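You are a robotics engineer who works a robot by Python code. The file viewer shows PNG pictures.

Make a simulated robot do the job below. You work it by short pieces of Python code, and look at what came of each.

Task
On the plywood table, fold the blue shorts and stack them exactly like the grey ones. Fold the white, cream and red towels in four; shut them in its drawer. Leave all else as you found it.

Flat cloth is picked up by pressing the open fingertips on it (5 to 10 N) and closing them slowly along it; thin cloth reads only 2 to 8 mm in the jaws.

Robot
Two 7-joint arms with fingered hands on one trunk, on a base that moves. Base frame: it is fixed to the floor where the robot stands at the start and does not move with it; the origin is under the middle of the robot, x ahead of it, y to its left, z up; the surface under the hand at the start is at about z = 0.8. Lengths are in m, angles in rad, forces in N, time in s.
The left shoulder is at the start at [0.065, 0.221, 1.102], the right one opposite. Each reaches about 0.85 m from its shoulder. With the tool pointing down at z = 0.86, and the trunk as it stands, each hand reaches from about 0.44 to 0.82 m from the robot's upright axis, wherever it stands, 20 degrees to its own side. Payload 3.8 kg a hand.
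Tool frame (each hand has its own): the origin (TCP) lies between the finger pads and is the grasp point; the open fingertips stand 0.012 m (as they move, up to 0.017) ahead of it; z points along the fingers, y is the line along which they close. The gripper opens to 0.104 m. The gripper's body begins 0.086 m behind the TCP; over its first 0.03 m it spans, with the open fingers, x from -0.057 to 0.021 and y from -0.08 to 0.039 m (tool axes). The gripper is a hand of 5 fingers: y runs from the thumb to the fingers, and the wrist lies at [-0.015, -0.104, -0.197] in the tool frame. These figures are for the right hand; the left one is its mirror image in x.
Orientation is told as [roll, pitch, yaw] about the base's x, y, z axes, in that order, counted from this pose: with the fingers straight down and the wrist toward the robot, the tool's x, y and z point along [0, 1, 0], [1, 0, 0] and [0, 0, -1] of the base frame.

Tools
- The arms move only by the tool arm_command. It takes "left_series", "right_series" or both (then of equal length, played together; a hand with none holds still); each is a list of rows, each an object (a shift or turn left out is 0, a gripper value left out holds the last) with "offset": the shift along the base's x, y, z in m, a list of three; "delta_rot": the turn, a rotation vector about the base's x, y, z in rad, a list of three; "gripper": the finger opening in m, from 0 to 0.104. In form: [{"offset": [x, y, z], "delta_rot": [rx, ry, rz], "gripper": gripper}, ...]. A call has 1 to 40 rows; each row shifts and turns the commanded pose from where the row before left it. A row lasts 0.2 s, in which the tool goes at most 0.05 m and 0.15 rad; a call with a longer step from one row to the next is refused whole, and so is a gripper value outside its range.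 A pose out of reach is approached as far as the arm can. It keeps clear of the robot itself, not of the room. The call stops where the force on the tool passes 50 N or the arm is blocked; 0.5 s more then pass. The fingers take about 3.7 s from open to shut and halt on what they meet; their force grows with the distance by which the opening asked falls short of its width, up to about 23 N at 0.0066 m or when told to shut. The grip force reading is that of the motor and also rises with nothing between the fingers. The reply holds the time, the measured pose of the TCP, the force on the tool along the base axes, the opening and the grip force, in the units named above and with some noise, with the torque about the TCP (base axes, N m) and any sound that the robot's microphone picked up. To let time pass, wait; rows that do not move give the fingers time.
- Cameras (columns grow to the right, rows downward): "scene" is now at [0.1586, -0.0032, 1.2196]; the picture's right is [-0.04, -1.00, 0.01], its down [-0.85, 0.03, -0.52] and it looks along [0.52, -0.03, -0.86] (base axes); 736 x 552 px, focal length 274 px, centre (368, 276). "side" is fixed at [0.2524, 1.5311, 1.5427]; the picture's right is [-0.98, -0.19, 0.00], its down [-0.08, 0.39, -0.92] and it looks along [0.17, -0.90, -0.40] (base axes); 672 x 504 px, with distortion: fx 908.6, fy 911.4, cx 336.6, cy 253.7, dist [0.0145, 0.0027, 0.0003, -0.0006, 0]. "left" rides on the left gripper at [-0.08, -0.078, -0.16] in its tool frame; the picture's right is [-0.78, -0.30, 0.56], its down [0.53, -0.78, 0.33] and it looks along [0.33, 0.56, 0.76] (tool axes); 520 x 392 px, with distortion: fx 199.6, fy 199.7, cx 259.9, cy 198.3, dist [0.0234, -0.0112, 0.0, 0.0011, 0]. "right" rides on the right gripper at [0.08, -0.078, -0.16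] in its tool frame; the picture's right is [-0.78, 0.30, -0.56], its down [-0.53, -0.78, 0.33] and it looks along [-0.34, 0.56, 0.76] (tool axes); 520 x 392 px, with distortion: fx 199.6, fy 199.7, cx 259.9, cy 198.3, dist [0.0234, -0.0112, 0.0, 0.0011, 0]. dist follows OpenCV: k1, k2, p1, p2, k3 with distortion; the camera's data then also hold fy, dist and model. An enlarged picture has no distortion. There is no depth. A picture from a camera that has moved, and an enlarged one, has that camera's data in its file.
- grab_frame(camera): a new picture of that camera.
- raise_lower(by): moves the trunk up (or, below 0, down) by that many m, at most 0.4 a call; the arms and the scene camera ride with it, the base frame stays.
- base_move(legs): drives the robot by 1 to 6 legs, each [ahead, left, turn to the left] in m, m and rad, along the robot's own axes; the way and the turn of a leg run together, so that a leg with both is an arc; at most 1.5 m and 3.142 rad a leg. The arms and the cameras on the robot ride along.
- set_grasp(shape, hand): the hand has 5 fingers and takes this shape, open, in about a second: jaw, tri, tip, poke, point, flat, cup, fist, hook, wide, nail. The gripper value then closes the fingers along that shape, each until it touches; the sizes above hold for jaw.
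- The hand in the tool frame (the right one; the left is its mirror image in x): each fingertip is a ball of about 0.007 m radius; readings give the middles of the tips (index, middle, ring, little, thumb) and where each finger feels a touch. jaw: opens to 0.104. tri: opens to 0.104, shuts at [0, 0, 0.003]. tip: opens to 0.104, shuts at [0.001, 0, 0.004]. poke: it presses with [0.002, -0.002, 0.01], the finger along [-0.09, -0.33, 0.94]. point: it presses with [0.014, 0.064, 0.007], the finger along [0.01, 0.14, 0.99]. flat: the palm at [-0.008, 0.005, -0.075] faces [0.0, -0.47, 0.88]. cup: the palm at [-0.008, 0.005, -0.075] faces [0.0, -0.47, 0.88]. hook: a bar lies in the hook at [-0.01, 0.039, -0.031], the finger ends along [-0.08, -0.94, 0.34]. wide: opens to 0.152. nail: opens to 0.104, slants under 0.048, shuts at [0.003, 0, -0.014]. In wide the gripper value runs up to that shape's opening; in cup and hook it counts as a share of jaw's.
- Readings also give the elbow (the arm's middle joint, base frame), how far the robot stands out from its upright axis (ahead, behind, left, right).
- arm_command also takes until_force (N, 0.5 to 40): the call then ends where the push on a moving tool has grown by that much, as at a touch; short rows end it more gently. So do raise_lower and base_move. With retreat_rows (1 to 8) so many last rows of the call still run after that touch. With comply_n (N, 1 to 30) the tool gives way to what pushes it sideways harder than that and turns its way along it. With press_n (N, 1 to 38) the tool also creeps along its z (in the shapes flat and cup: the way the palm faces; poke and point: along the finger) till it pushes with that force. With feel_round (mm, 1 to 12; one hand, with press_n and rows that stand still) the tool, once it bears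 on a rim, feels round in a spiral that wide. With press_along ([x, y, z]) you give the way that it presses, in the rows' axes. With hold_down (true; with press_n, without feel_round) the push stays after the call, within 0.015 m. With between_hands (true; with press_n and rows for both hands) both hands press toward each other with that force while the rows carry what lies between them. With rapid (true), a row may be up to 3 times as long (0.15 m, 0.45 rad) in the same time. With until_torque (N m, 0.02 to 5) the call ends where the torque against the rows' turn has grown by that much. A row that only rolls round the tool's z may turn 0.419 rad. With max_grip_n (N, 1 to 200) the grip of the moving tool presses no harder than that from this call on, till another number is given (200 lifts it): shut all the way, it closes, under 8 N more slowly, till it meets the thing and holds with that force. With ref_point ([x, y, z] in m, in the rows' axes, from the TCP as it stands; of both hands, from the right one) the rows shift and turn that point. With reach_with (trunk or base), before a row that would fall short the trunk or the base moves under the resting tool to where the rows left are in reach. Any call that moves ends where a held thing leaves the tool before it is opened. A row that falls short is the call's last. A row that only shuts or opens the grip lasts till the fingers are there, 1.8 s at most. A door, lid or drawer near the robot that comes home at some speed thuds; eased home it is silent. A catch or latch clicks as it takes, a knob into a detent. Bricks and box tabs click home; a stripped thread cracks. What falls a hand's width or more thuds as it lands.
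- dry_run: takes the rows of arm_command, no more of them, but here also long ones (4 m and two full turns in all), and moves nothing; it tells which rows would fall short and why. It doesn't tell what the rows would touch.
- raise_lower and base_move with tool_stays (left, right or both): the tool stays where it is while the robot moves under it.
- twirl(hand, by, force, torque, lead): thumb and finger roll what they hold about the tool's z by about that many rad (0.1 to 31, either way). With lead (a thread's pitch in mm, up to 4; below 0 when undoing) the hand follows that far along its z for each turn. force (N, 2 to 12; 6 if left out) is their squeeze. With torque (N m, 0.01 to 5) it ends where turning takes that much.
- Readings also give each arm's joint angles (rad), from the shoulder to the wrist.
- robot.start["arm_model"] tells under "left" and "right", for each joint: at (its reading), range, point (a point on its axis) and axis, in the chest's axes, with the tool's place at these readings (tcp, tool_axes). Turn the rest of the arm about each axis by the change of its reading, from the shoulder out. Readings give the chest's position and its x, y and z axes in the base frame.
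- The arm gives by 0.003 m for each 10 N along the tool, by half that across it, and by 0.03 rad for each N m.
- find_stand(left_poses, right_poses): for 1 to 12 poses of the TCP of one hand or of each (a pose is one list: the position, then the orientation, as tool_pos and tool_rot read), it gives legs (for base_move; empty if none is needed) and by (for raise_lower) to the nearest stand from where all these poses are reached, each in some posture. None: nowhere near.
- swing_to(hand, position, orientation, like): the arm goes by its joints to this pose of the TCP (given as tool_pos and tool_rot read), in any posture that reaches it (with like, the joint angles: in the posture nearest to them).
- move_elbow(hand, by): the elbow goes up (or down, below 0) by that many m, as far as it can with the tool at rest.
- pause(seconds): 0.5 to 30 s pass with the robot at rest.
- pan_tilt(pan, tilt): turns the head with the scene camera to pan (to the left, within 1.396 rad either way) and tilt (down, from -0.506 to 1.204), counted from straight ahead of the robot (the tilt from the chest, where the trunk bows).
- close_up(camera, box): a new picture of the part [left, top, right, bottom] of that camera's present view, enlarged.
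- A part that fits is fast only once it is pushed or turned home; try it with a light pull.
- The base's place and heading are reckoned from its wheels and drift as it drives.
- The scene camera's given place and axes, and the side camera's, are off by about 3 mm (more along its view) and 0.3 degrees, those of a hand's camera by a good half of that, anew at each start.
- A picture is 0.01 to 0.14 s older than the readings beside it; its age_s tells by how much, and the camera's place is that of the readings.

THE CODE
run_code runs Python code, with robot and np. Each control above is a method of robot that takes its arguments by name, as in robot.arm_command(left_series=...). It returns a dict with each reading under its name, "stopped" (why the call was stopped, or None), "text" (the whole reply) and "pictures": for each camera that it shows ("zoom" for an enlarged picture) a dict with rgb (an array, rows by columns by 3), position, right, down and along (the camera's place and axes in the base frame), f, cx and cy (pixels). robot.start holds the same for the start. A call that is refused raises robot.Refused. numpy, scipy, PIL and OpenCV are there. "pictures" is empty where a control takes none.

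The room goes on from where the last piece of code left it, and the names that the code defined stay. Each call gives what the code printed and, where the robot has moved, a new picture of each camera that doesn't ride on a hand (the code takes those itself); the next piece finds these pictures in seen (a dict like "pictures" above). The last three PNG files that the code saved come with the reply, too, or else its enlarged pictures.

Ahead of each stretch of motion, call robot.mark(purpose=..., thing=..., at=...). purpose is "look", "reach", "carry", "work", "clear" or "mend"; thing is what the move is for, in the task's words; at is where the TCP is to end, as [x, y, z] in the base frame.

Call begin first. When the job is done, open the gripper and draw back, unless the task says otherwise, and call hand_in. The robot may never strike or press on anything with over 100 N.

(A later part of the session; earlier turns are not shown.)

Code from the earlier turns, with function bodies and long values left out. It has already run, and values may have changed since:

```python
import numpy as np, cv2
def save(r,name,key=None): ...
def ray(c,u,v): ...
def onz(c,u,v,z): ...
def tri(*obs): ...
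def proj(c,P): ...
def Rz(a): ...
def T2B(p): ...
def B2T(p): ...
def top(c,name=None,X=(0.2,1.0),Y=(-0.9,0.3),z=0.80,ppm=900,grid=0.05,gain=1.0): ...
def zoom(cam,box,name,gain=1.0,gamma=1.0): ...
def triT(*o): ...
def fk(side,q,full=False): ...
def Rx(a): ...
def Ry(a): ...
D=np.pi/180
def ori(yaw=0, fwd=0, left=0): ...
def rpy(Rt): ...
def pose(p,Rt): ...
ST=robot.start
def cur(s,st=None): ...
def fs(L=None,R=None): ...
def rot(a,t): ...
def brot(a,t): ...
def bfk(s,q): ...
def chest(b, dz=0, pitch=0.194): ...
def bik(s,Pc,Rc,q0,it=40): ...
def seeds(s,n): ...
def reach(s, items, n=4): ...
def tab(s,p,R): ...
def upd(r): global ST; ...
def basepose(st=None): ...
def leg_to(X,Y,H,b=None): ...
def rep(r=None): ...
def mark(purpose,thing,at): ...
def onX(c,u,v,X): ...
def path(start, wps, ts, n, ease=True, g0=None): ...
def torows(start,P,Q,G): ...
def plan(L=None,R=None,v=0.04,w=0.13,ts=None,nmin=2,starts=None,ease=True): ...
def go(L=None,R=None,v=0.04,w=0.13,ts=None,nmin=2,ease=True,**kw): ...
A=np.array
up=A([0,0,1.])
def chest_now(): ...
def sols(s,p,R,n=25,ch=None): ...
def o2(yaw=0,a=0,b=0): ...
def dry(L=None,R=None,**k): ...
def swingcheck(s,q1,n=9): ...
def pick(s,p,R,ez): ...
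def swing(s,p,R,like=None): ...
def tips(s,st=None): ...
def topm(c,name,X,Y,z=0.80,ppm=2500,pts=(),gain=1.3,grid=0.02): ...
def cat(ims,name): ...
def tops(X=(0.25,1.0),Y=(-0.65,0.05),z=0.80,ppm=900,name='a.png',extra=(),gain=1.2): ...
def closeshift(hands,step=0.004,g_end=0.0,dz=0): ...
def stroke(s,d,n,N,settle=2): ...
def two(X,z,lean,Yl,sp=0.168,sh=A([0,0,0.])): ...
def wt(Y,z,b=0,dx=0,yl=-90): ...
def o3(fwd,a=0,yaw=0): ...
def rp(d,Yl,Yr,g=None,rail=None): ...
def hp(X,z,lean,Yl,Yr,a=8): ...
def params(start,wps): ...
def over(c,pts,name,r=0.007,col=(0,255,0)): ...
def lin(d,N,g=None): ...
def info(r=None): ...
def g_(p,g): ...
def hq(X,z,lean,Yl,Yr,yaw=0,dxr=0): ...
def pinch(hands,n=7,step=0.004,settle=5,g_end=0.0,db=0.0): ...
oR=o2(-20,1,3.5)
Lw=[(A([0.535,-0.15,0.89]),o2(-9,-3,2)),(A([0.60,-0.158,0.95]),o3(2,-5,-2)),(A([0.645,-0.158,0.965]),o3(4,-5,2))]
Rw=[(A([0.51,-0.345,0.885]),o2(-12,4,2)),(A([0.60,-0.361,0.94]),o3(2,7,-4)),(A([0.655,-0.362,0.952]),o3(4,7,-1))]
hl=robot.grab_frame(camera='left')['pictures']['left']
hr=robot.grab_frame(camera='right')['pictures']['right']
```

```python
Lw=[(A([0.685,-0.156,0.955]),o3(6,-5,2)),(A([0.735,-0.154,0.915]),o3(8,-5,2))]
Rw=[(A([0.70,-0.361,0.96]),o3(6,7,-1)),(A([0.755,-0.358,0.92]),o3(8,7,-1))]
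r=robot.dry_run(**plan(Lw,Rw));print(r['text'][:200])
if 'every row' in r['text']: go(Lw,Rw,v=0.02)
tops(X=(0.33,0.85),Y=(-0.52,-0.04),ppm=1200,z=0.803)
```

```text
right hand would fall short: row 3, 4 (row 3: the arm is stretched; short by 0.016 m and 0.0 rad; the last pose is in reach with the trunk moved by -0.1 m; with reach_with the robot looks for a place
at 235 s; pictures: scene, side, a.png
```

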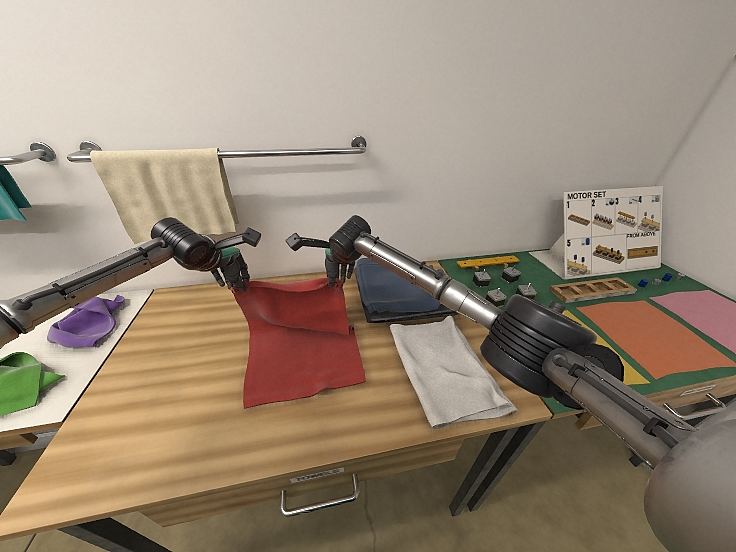

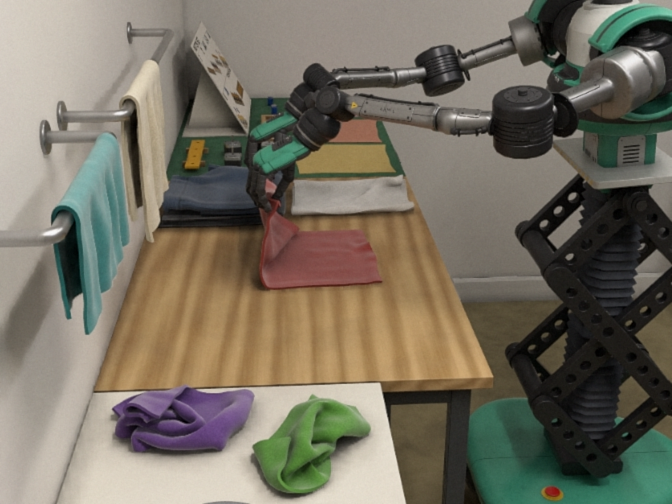

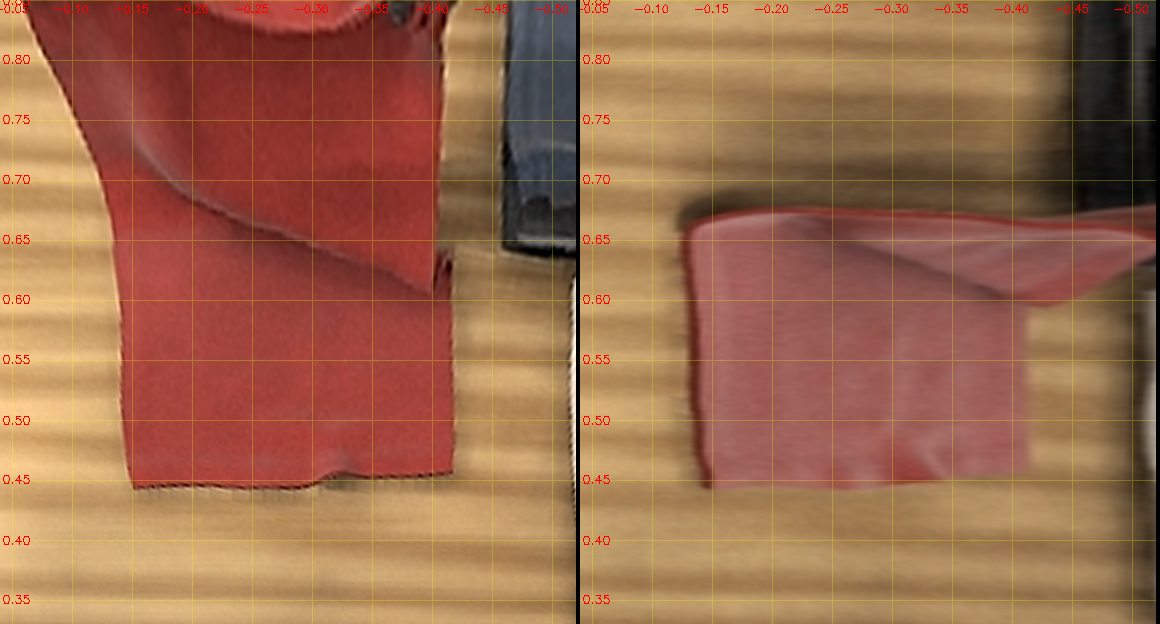

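```python
def rt(X,z,lean=0,Y=-0.175): return (A([X,Y,z]),o3(lean,-5,0)),(A([X+0.002,Y-0.204,z-0.012]),o3(lean,7,-2))
seq=[rt(0.60,1.05,3),rt(0.50,1.17,3),rt(0.39,1.20,0)]
seq2=[rt(0.385,1.175,0),rt(0.405,1.15,0),rt(0.45,1.11,0),rt(0.52,1.04,0),rt(0.585,0.965,0)]
seq3=[rt(0.53,0.955),rt(0.44,0.905),rt(0.385,0.835)]
r=robot.dry_run(**plan([s[0] for s in seq+seq2+seq3],[s[1] for s in seq+seq2+seq3]));print(r['text'][:300])
if 'every row' in r['text']:
    mark('work','red towel',seq2[-1][1][0])
    go([s[0] for s in seq],[s[1] for s in seq],v=0.026)
    zs=zoom('side',[280,20,480,320],'b.png',1.2,0.8);
```

```text
every row is in reach
left fingertips at the last pose, as now bent (base frame): [[0.427, -0.077, 0.833], [0.422, -0.059, 0.832], [0.415, -0.045, 0.833], [0.413, -0.028, 0.844], [0.412, -0.075, 0.835]]
right fingertips at the last pose, as now bent (base frame): [[0.48, -0.261, 0.82], [0.481, -0.27
t 240.0 stopped None base [-0.035 -0.323 -0.007]
left [ 0.3889 -0.1739  1.2004] rpyT [-4.8  0.1  0.2] F [ 0.1  0.1 -0.4] w 0.0066 g 22.5 elb [0.17 0.13 1.25]
right [ 0.3909 -0.3787  1.189 ] rpyT [ 6.8  0.1 -1.9] F [-0.5  0.2 -0.2] w 0.0059 g 22.8 elb [ 0.24 -0.7   1.23]
at 241 s; pictures: scene, side, b.png
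```

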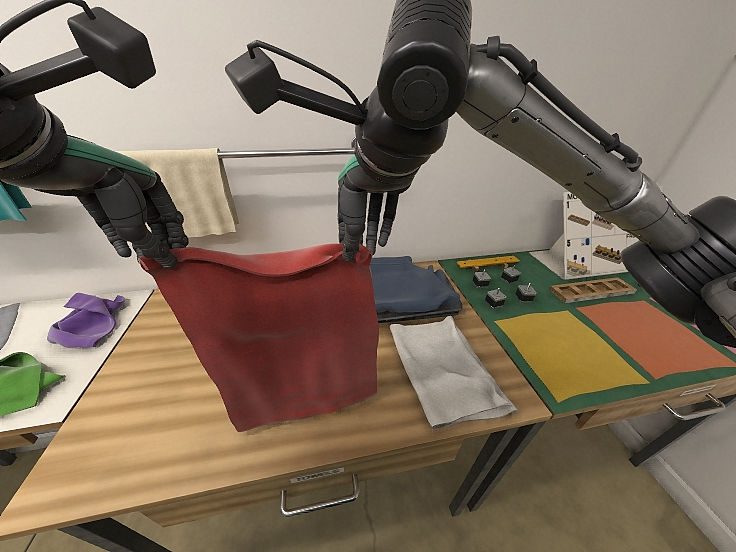

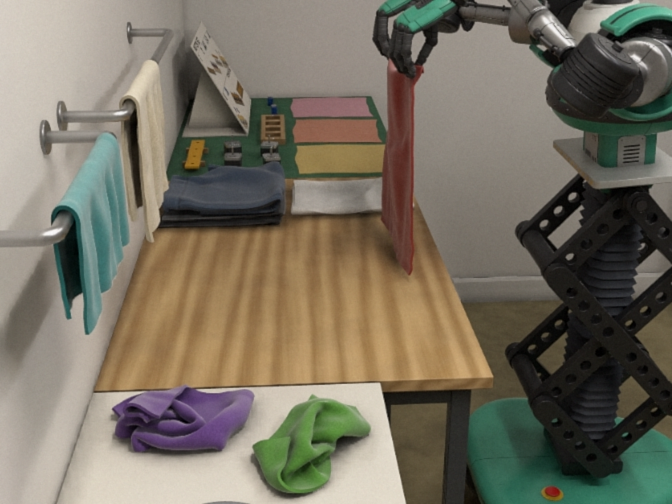

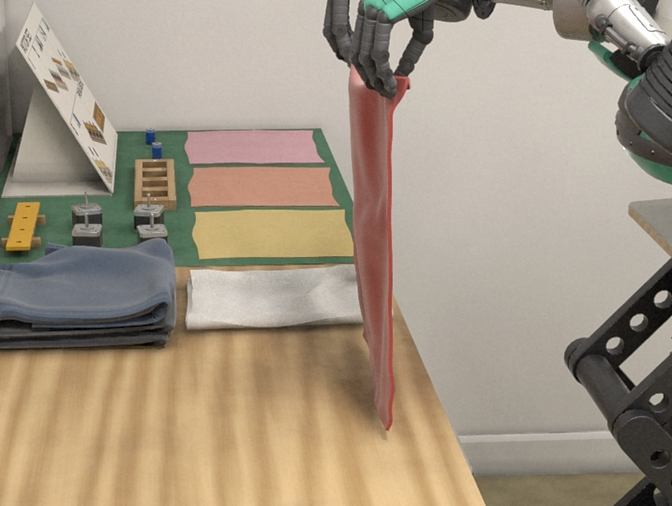

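```python
print(triT((seen['scene'],238,432),(seen['side'],410,274)),triT((seen['scene'],377,393),(seen['side'],385,222)))
def rt(X,z,lean=0,Y=-0.171): return (A([X,Y,z]),o3(lean,-5,0)),(A([X+0.002,Y-0.211,z-0.012]),o3(lean,7,-2))
seq2=[rt(0.378,1.192,0),rt(0.395,1.172,0),rt(0.445,1.128,0),rt(0.52,1.05,0),rt(0.59,0.968,0)]
go([s[0] for s in seq2],[s[1] for s in seq2],v=0.022)
tops(X=(0.28,0.70),Y=(-0.52,-0.04),ppm=1300,z=0.803)
```

```text
(array([ 0.388, -0.151,  0.814]), [0.0002, 0.0002]) (array([ 0.408, -0.433,  0.815]), [0.0057, 0.0057])
t 247.9 stopped None base [-0.035 -0.323 -0.007]
left [ 0.5904 -0.1709  0.9672] rpyT [-5.1  0.   0. ] F [-0.3  0.2 -0.6] w 0.0066 g 23.1 elb [0.23 0.07 1.17]
right [ 0.5922 -0.3813  0.956 ] rpyT [ 7.2  0.2 -1.9] F [-0.1  0.8  0.1] w 0.0059 g 22.7 elb [ 0.26 -0.65  1.14]
at 249 s; pictures: scene, side, a.png
```

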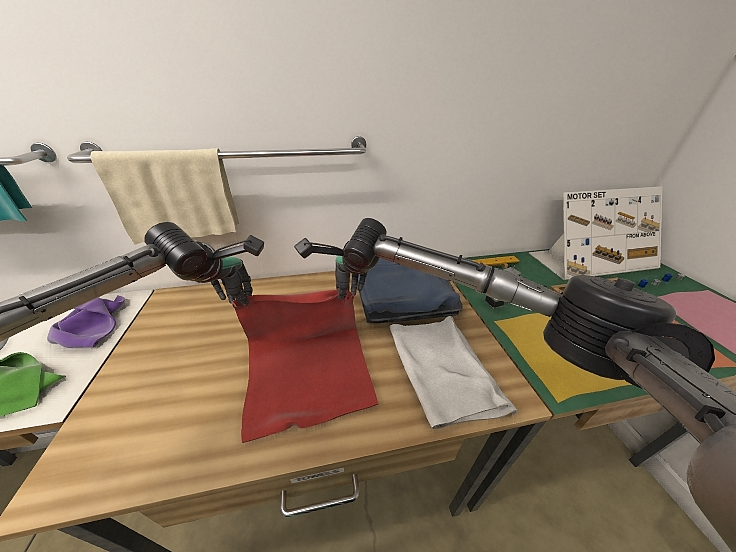

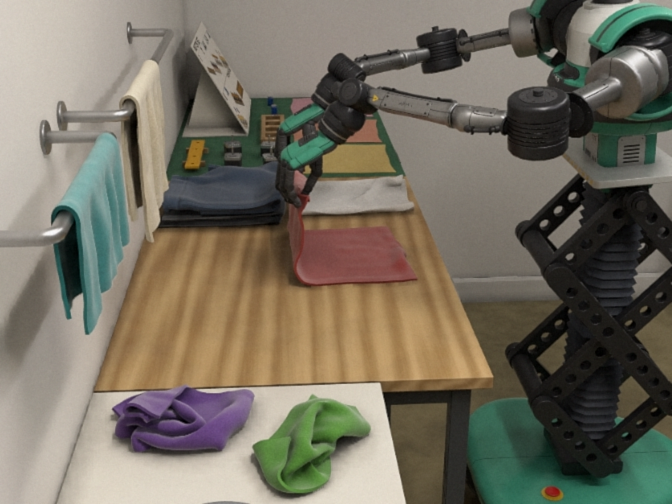

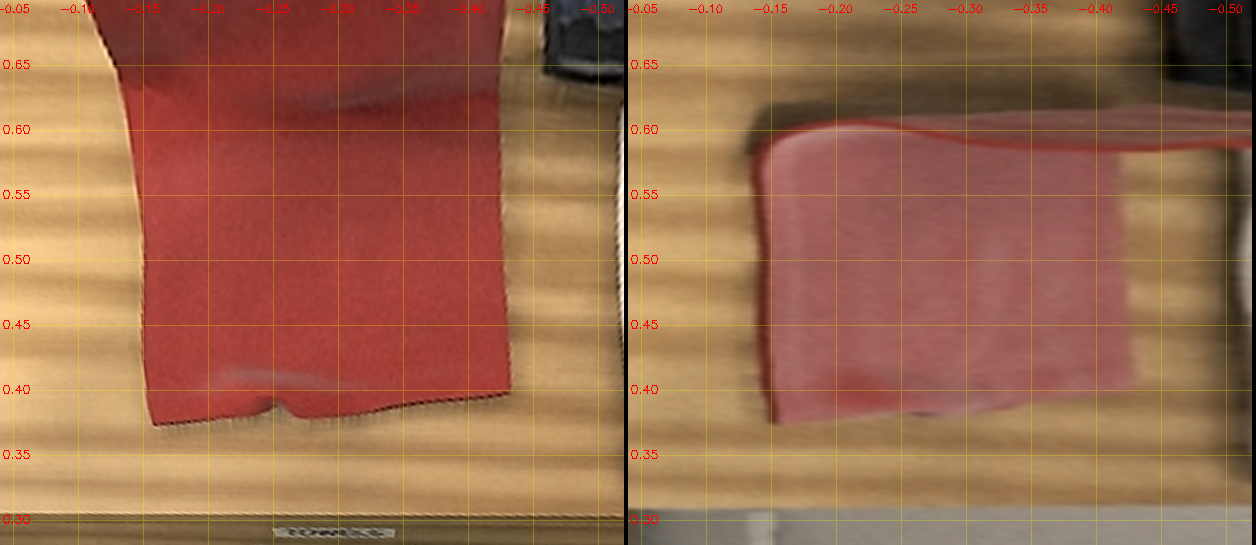

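```python
Lw=[(A([0.545,-0.173,0.962]),o3(0,-5,2)),(A([0.46,-0.179,0.91]),o3(0,-5,3)),(A([0.413,-0.182,0.835]),o3(0,-5,4))]
Rw=[(A([0.56,-0.383,0.952]),o3(0,7,0)),(A([0.483,-0.388,0.905]),o3(0,7,1)),(A([0.44,-0.391,0.837]),o3(0,7,2))]
mark('work','red towel',Rw[-1][0])
go(Lw,Rw,v=0.022,ts=[0.25,0.65,1])
hl=robot.grab_frame(camera='left')['pictures']['left'];hr=robot.grab_frame(camera='right')['pictures']['right']
cat([topm(c_,None,(0.32,0.64),(-0.48,-0.10),0.805,ppm=1400,gain=1.3,grid=0.05,pts=list(tips('left'))+list(tips('right'))) for c_ in (hl,hr)],'b.png')
zoom('side',[280,200,440,310],'a.png',1.2,0.8);
```

```text
t 253.3 stopped None base [-0.035 -0.323 -0.007]
left [ 0.4126 -0.1822  0.8358] rpyT [-4.9  0.4  3.8] F [ 0.  -0.2 -0.3] w 0.0066 g 23.0 elb [0.16 0.12 1.12]
right [ 0.44   -0.3913  0.8366] rpyT [ 6.9 -0.3  1.9] F [-0.2  0.3  0. ] w 0.0059 g 22.9 elb [ 0.19 -0.72  1.09]
at 253 s; pictures: scene, side, b.png, a.png
```

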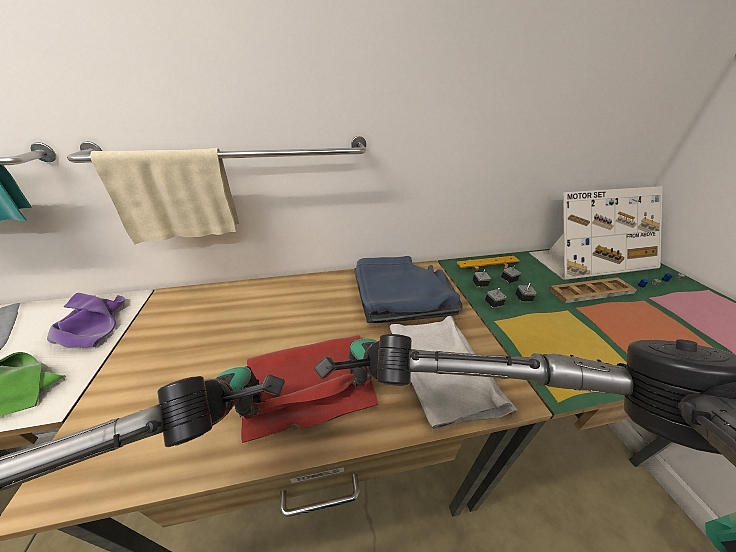

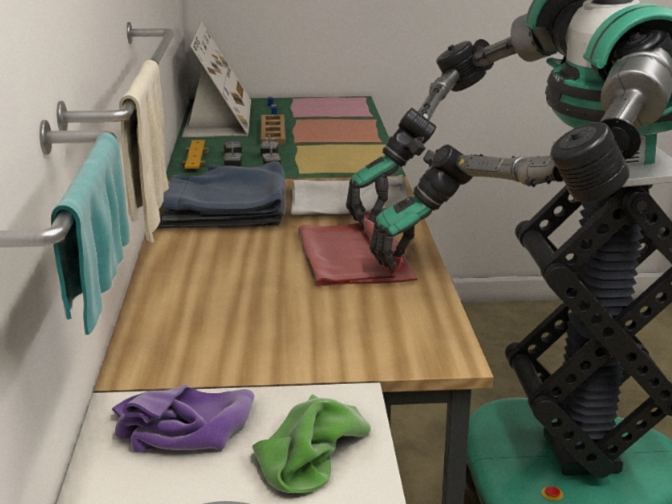

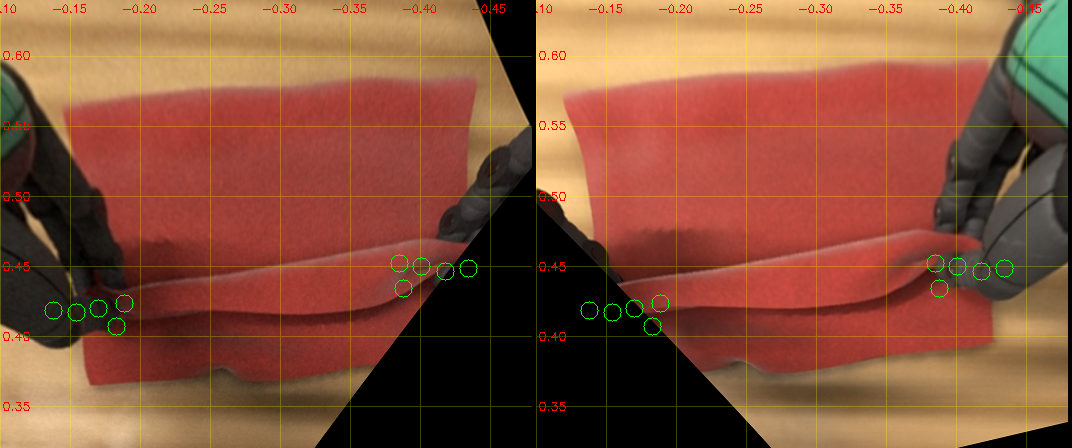

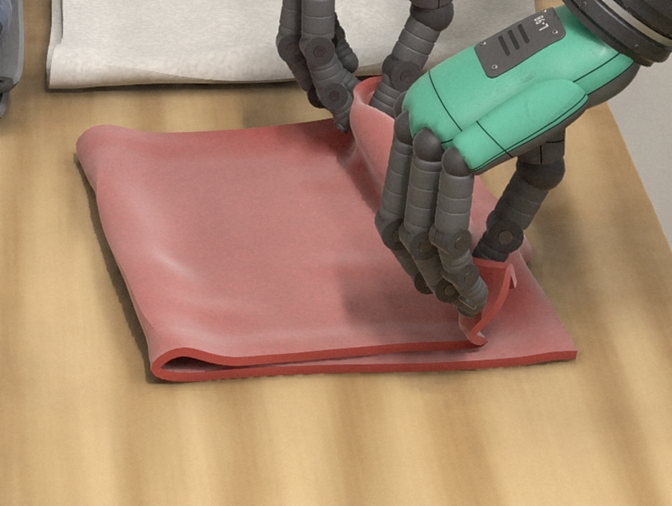

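```python
mark('clear','red towel',[0.42,-0.39,0.92])
pL,RL=cur('left');pR,RR=cur('right')
RL2=o3(0,-2,4);RR2=o3(0,2,2)
Lw=[(pL+A([-0.012,-0.002,-0.010]),RL2,0.022),(pL+A([-0.035,-0.003,-0.014]),RL2,0.036),(pL+A([-0.052,-0.003,-0.012]),RL2,0.04),(A([0.385,-0.17,0.88]),o3(4,-5,0),0.05)]
Rw=[(pR+A([-0.010,0.002,-0.008]),RR2,0.022),(pR+A([-0.038,0,-0.011]),RR2,0.036),(pR+A([-0.062,0,-0.009]),RR2,0.04),(A([0.40,-0.39,0.885]),o3(4,7,0),0.05)]
go(Lw,Rw,ts=[0.3,0.55,0.72,1],nmin=15,ease=False)
hl=robot.grab_frame(camera='left')['pictures']['left'];hr=robot.grab_frame(camera='right')['pictures']['right']
cat([topm(c_,None,(0.32,0.64),(-0.48,-0.10),0.805,ppm=1400,gain=1.3,grid=0.05) for c_ in (hl,hr)],'b.png')
zoom('side',[280,200,440,310],'a.png',1.2,0.8);
```

```text
t 256.7 stopped None base [-0.035 -0.323 -0.007]
left [ 0.3851 -0.1699  0.8808] rpyT [-4.5 -4.  -0.1] F [ 0.   0.1 -0.5] w 0.0495 g 0.2 elb [0.13 0.15 1.14]
right [ 0.3999 -0.39    0.885 ] rpyT [ 7.  -3.8  0.1] F [-0.2  0.3  0. ] w 0.0495 g 0.2 elb [ 0.18 -0.74  1.11]
at 257 s; pictures: scene, side, b.png, a.png
```

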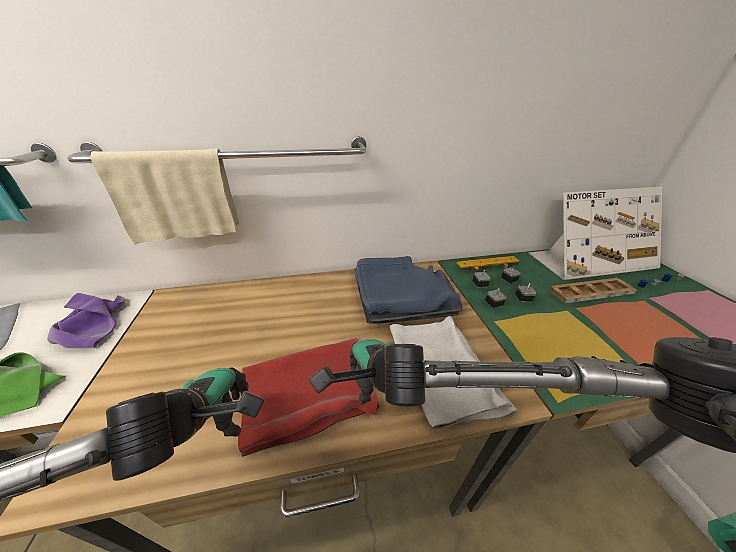

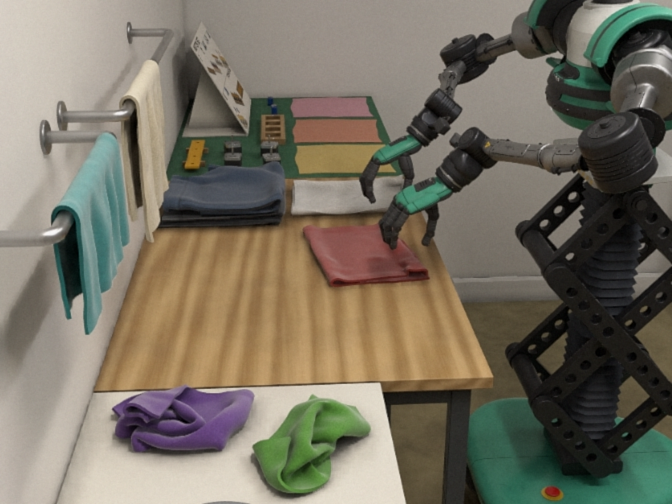

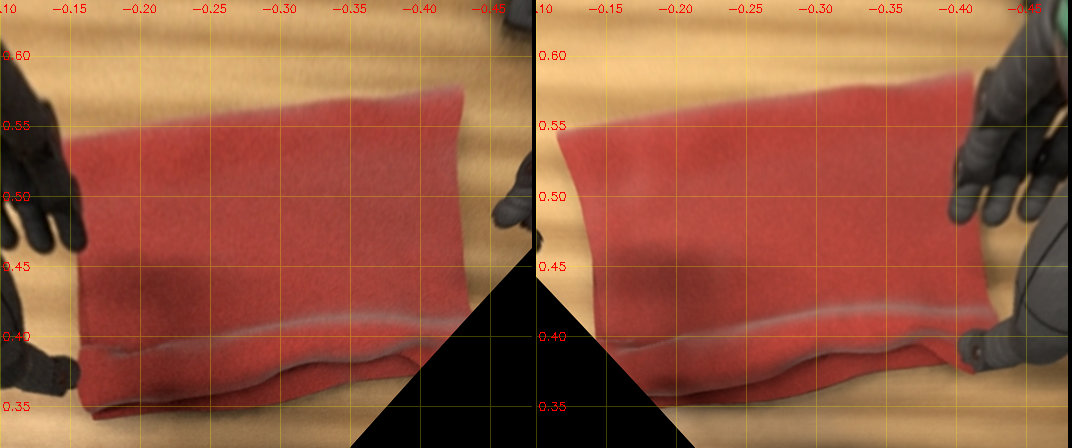

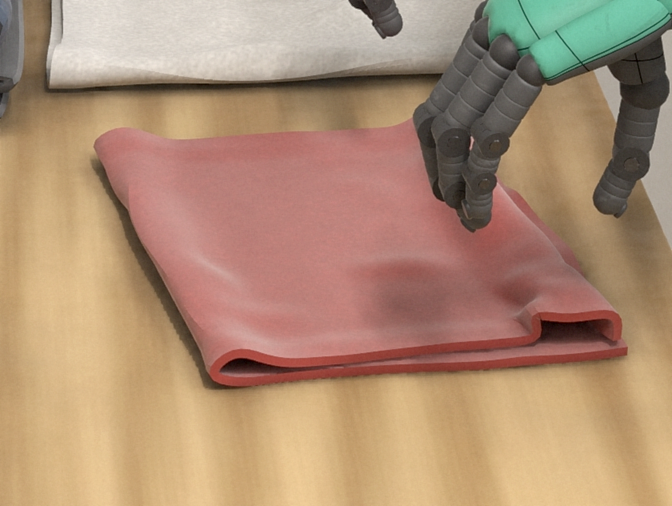

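```python
cA=zoom('scene',[70,125,250,260],'a.png')
mark('reach','cream towel',[0.84,-0.10,1.24])
upd(robot.base_move(legs=[leg_to(0.032,-0.03,0)]));rep()
cB=zoom('scene',[200,125,420,290],'b.png');cS=zoom('side',[90,50,210,260],'c.png')
```

```text
t 258.9 stopped None base [ 0.03  -0.031  0.   ]
left [0.4455 0.1195 0.881 ] rpyT [-4.6 -4.   0.2] F [-0.  -0.1 -0.2] w 0.0495 g 0.2 elb [0.19 0.44 1.15]
right [ 0.4623 -0.1001  0.8848] rpyT [ 7.2 -3.8  0.4] F [-0.2  0.4  0.4] w 0.0495 g 0.1 elb [ 0.24 -0.45  1.11]
at 259 s; pictures: scene, side, a.png, b.png, c.png
```

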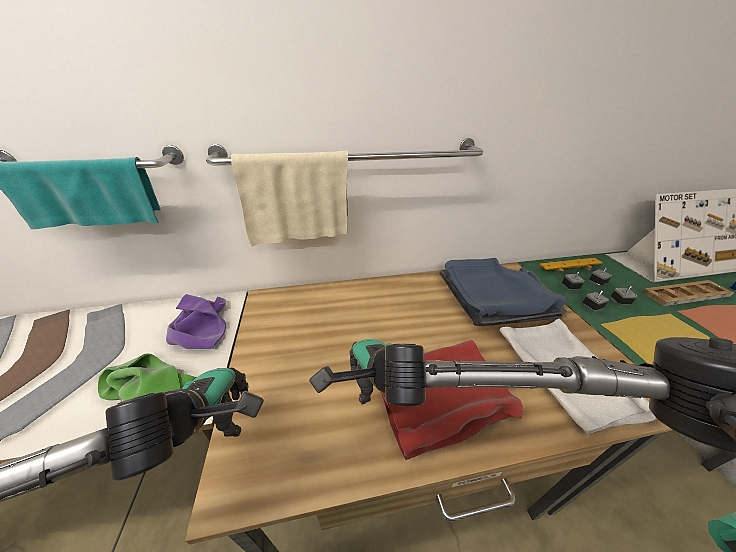

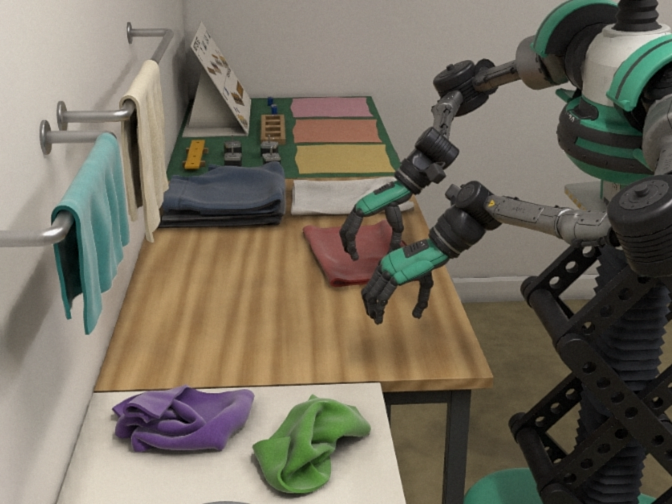

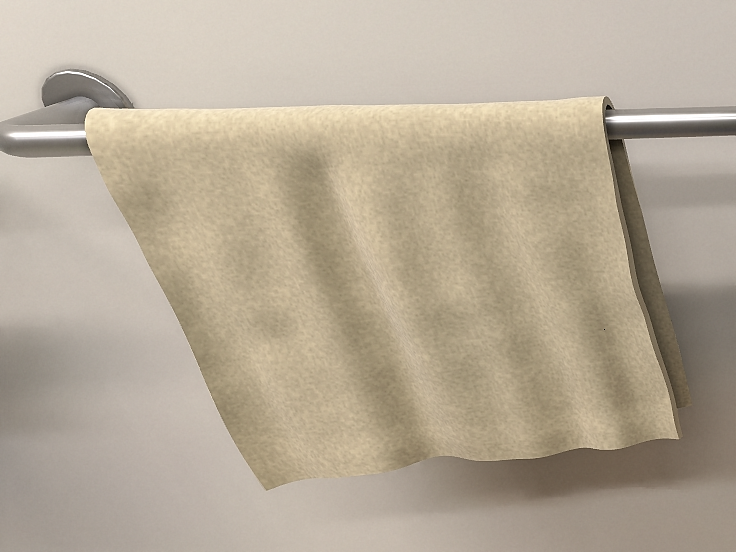

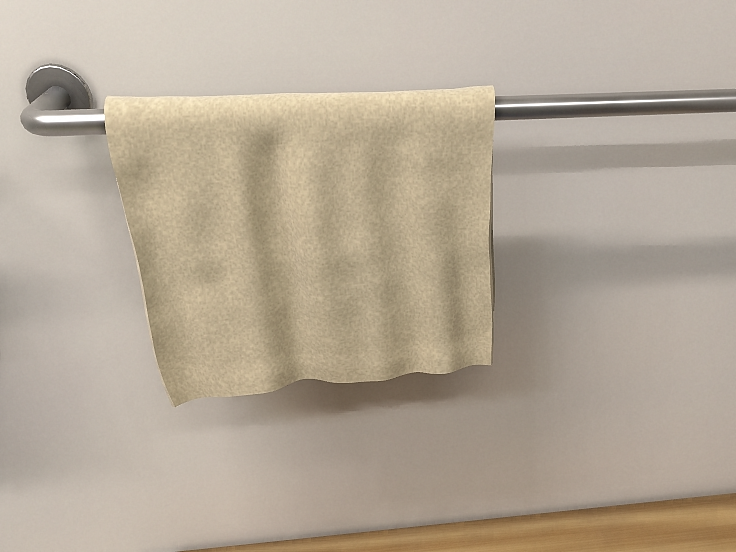

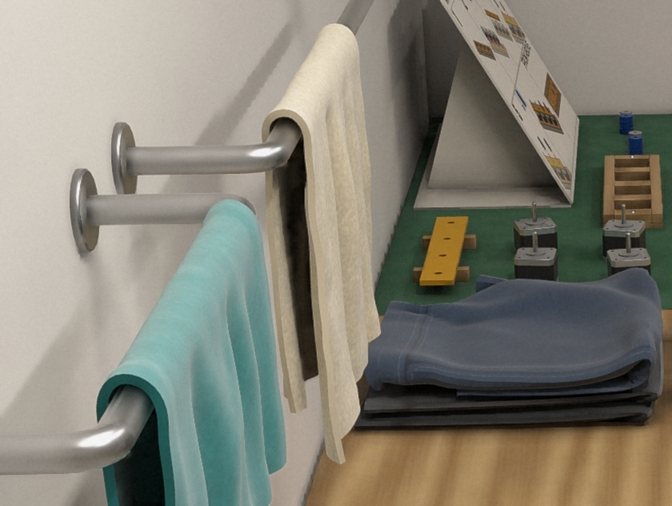

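```python
def onY(c,u,v,Y):
    o,d=ray(c,u,v);o=B2T(o);d=B2T(d);return (o+d*(Y-o[1])/d[1]).round(3)
print('FL',triT((cB,176,407),(cS,340,463)),triT((cA,267,490),(cS,340,463)))
print('FR',triT((cB,491,365),(cS,380,332)),triT((cA,679,438),(cS,380,332)))
print('BL',onY(cS,296,412,0.12),onY(cS,296,412,0.11),' FL',onY(cS,340,463,0.12))
for X in (0.85,0.86,0.87): print(X,onX(cA,688,406,X),onX(cB,494,310,X))
print('top',onX(cB,105,97,0.843),onX(cB,494,86,0.843),onX(cB,520,97,0.843),onX(cB,520,118,0.843),onX(cB,80,115,0.843),onX(cB,80,135,0.843))
print(triT((cB,105,100),(cS,285,112)),triT((cB,494,88),(cS,338,25)))
```

```text
FL (array([0.831, 0.12 , 1.009]), [0.0037, 0.0037]) (array([0.83 , 0.129, 1.012]), [0.0031, 0.0031])
FR (array([ 0.834, -0.132,  1.015]), [0.0102, 0.0102]) (array([ 0.833, -0.122,  1.018]), [0.0098, 0.0098])
BL [0.854 0.12  1.041] [0.855 0.11  1.037]  FL [0.829 0.12  1.005]
0.85 [ 0.85  -0.132  1.043] [ 0.85  -0.14   1.067]
0.86 [ 0.86  -0.129  1.039] [ 0.86  -0.141  1.063]
0.87 [ 0.87  -0.126  1.035] [ 0.87  -0.142  1.059]
top [0.843 0.114 1.239] [ 0.843 -0.144  1.239] [ 0.843 -0.163  1.231] [ 0.843 -0.163  1.217] [0.843 0.133 1.228] [0.843 0.136 1.216]
(array([0.845, 0.116, 1.233]), [0.0035, 0.0035]) (array([ 0.845, -0.144,  1.233]), [0.0042, 0.0042])
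at 259 s; pictures: none, as the robot has not moved
```

```python
RAIL=A([0.840,0,1.2215]);LE={'left':78,'right':62};YY={'left':0.075,'right':-0.104};AA={'left':-11,'right':11}
def zv(s): return A([np.sin(LE[s]*D),0,-np.cos(LE[s]*D)])
def rq(s,d,g=None): return (RAIL+zv(s)*d+A([0,YY[s],0]),o3(LE[s],AA[s]),g)
Lw=[(A([0.60,0.10,1.10]),o3(42,-9),0.05),rq('left',-0.085),rq('left',-0.04)]
Rw=[(A([0.61,-0.11,1.11]),o3(34,10),0.05),rq('right',-0.085),rq('right',-0.04)]
r=robot.dry_run(**plan(Lw+[rq('left',0.012)],Rw+[rq('right',0.012)]));print(r['text'][:300])
if 'every row' in r['text']:
    go(Lw,Rw)
    zs=robot.close_up(camera='side',box=[95,30,207,142])['pictures']['zoom']
    hl=robot.close_up(camera='left',box=[150,100,370,300])['pictures']['zoom'];hr=robot.close_up(camera='right',box=[150,100,370,300])['pictures']['zoom']
    pts=list(tips('left'))+list(tips('right'))+[np.r_[RAIL+A([0,y,0]),0.0135] for y in (0.116,-0.144)]
    over(zs,pts,'a.png');over(hl,pts,'b.png');over(hr,pts,'c.png');
```

```text
every row is in reach
left fingertips at the last pose, as now bent (base frame): [[0.816, 0.285, 1.249], [0.815, 0.302, 1.248], [0.81, 0.319, 1.248], [0.797, 0.333, 1.253], [0.801, 0.288, 1.185]]
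right fingertips at the last pose, as now bent (base frame): [[0.864, 0.127, 1.243], [0.871, 0.111, 1.2
t 263.6 stopped None base [ 0.027 -0.028 -0.003]
left [0.8015 0.0774 1.2286] rpyT [-11.8 -77.9   0.6] F [ 0.8 -0.2 -1. ] w 0.0495 g 0.1 elb [0.32 0.31 1.15]
right [ 0.8052 -0.1022  1.2401] rpyT [ 11.1 -61.9  -0.1] F [0.  0.1 0. ] w 0.0495 g 0.1 elb [ 0.33 -0.35  1.17]
at 264 s; pictures: scene, side, a.png, b.png, c.png
```

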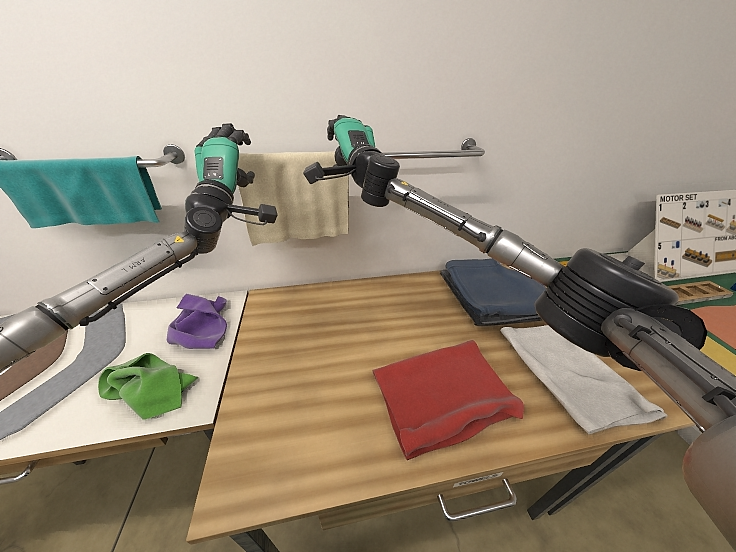

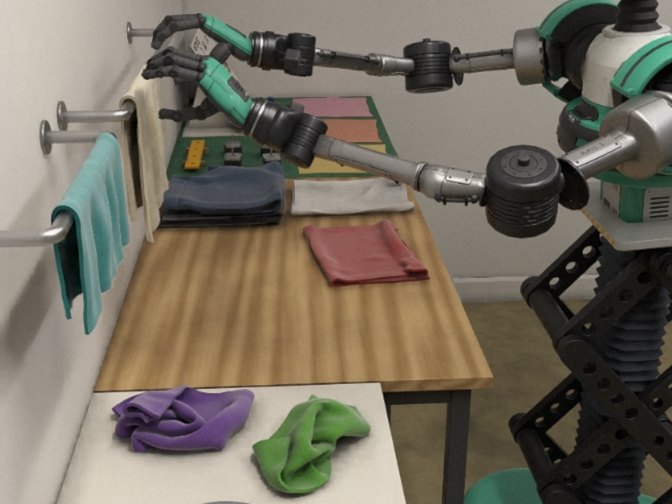

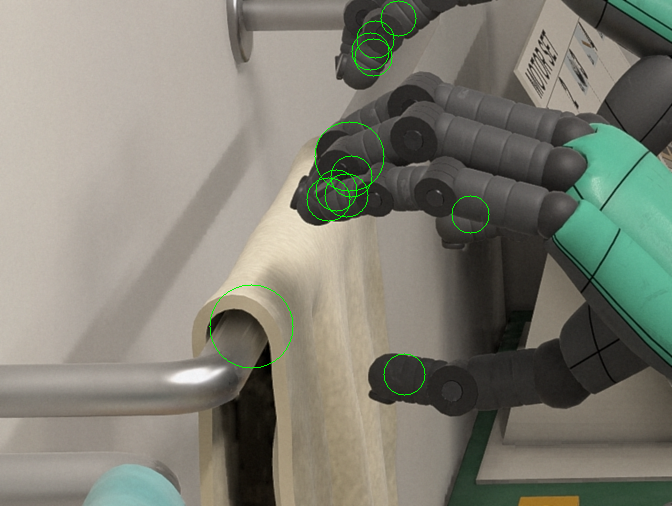

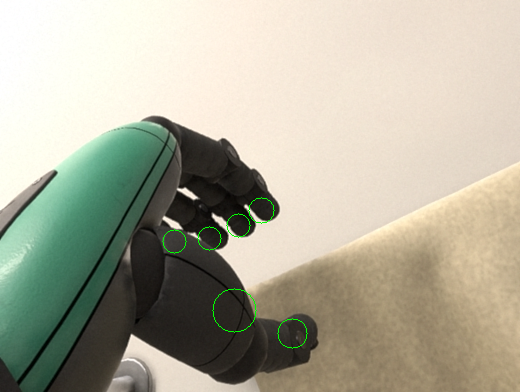

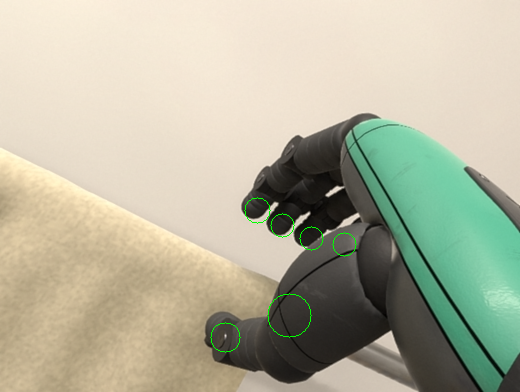

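```python
print(onX(hl,256,376,0.829),onX(hl,261,390,0.829),onX(hr,247,372,0.829),onX(hr,238,390,0.829))
print(onX(hl,520,163,0.838),onX(hl,260,289,0.838),onX(hr,0,150,0.838),onX(hr,275,281,0.838))
```

```text
[0.829 0.112 1.184] [0.829 0.112 1.177] [ 0.829 -0.132  1.186] [ 0.829 -0.132  1.176]
[ 0.838 -0.057  1.227] [0.838 0.096 1.225] [0.838 0.034 1.235] [ 0.838 -0.127  1.236]
at 264 s; pictures: none, as the robot has not moved
```

```python
YY={'left':0.074,'right':-0.099};RZ={'left':A([0.0005,0,-0.0058]),'right':A([0,0,0.])}
def rq(s,d,g=None): return (RAIL+RZ[s]+zv(s)*d+A([0,YY[s],0]),o3(LE[s],AA[s]),g)
def dep(): print({s:round(float((cur(s)[0]-RAIL-RZ[s])@zv(s)),4) for s in ('left','right')})
go([rq('left',-0.02),rq('left',0.009)],[rq('right',-0.02),rq('right',0.009)],v=0.015)
rows=[{'offset':[0,0,0],'gripper':0.0}]*2
r=upd(robot.arm_command(left_series=rows,right_series=rows,max_grip_n=7));rep(r);info();dep()
zoom('side',[95,30,207,142],'a.png');
hl=zoom('left',[170,120,350,300],'b.png');hr=zoom('right',[170,120,350,300],'c.png')
```

```text
t 265.5 stopped None base [ 0.027 -0.028 -0.003]
left [0.8488 0.0739 1.214 ] rpyT [ -9.4 -78.   -1.4] F [ 0.6 -0.1 -0.9] w 0.0495 g 0.0 elb [0.34 0.26 1.16]
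right [ 0.8476 -0.0989  1.2175] rpyT [ 11.2 -61.9  -0.1] F [ 0.2 -0.1  0. ] w 0.0499 g 0.0 elb [ 0.34 -0.31  1.17]
t 268.7 stopped None base [ 0.027 -0.028 -0.003]
left [0.8499 0.0736 1.2161] rpyT [-10.4 -78.1  -0.7] F [ 5.2 -0.6  4.1] w 0.0039 g 6.3 elb [0.34 0.26 1.16]
right [ 0.8494 -0.0991  1.2192] rpyT [ 10.2 -62.1   0.8] F [5.  0.8 5.2] w 0.0039 g 7.0 elb [ 0.34 -0.31  1.17]
[[-0.0063, 0.0103, 0.0045], [0.0111, 0.0059, 0.0057], [0.0285, 0.0062, 0.0023], [0.043, 0.0101, -0.0116], [-0.0001, -0.0164, 0.0039]] [[0.0057, 0.0108, 0.0047], [-0.0124, 0.0068, 0.0053], [-0.0276, 0.0069, 0.0019], [-0.0445, 0.0075, -0.0114], [-0.0003, -0.0157, 0.0024]]
['left_touch: [-, -, -, [0.0431, 0.0054, -0.0139], -]', 'right_touch: [-, -, -, [-0.0429, 0.0056, -0.0138], -]']
left depth 0.0107; right depth 0.008; {'left': 0.0092, 'right': 0.0094}
at 269 s; pictures: scene, side, a.png, b.png, c.png
```

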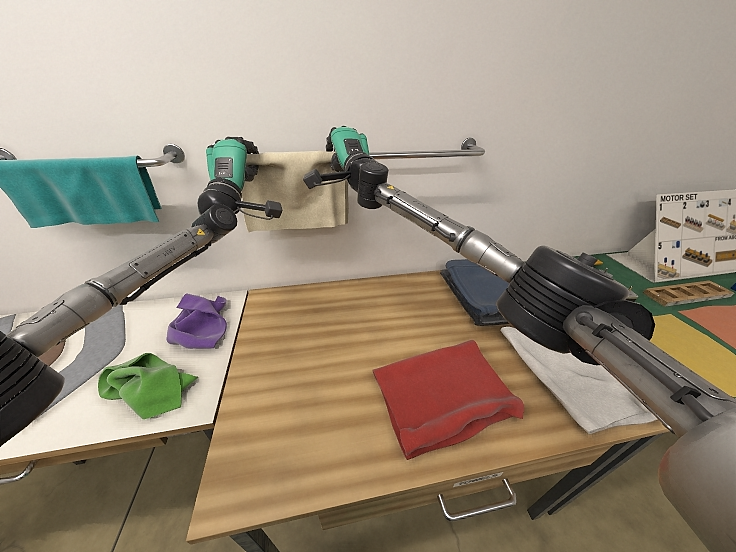

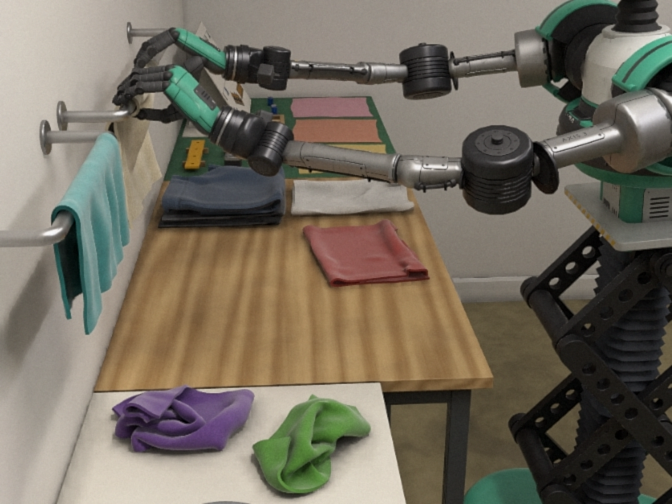

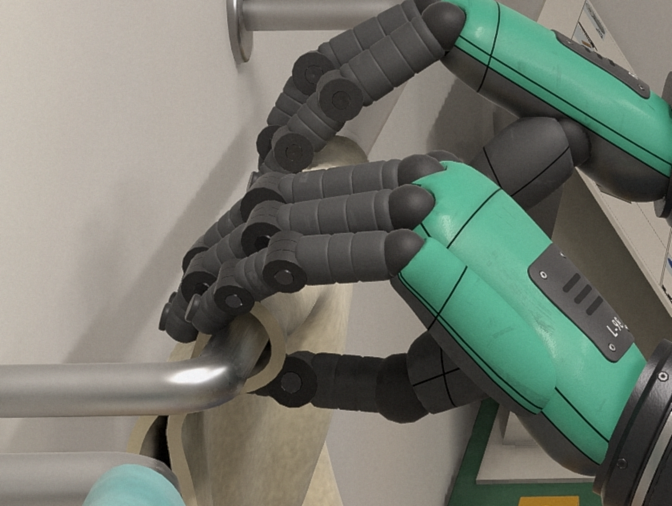

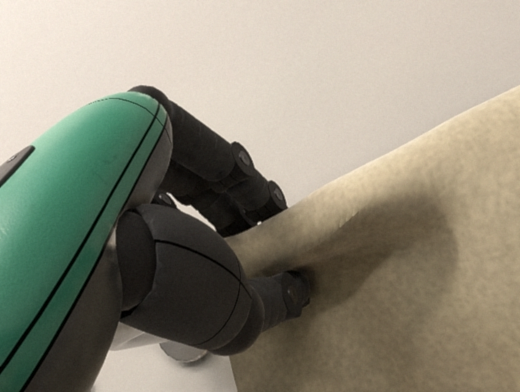

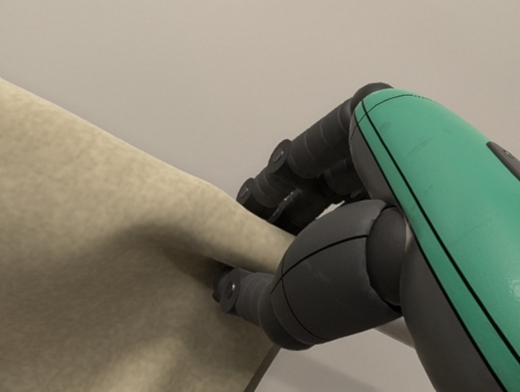

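```python
mark('work','cream towel',rq('right',-0.027)[0])
def ser(s,steps): return [{'offset':[float(x) for x in T2B(-zv(s)*d+up*u)],'gripper':g} for d,u,g in steps]
st=[(0.004,0.001,0.0),(0.003,0.001,0.0),(0.002,0,0.007),(0.002,0,0.0125),(0.002,0,0.0125),(0.002,0,0.0125),(0.002,0,0.0125),(0.001,0,0.0125),(0,0,0.0125)]
r=upd(robot.arm_command(left_series=ser('left',st),right_series=ser('right',st),max_grip_n=6,until_force=18));rep(r);info();dep()
zoom('side',[95,30,207,142],'a.png');
hl=zoom('left',[170,120,350,300],'b.png');hr=zoom('right',[170,120,350,300],'c.png')
```

```text
t 271.6 stopped None base [ 0.026 -0.028 -0.003]
left [0.8287 0.0741 1.221 ] rpyT [-10.6 -78.1  -0.3] F [-2.8  0.  -1.8] w 0.0113 g 2.0 elb [0.33 0.28 1.15]
right [ 0.8284 -0.0983  1.2303] rpyT [ 10.5 -62.1   0.3] F [-5.3  0.2  0.1] w 0.0144 g 5.8 elb [ 0.34 -0.32  1.17]
[[-0.0058, 0.0108, 0.0043], [0.0111, 0.0147, 0.0042], [0.0278, 0.0141, 0.0013], [0.0419, 0.0094, -0.0123], [-0.0001, -0.0164, 0.0039]] [[0.0055, 0.0094, 0.0025], [-0.0106, 0.0142, 0.0032], [-0.0287, 0.0122, 0.0013], [-0.0434, 0.012, -0.0114], [0.001, -0.0123, 0.0025]]
[]
left depth -0.0072; right depth -0.0143; {'left': -0.0127, 'right': -0.0144}
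at 274 s; pictures: scene, side, a.png, b.png, c.png
```

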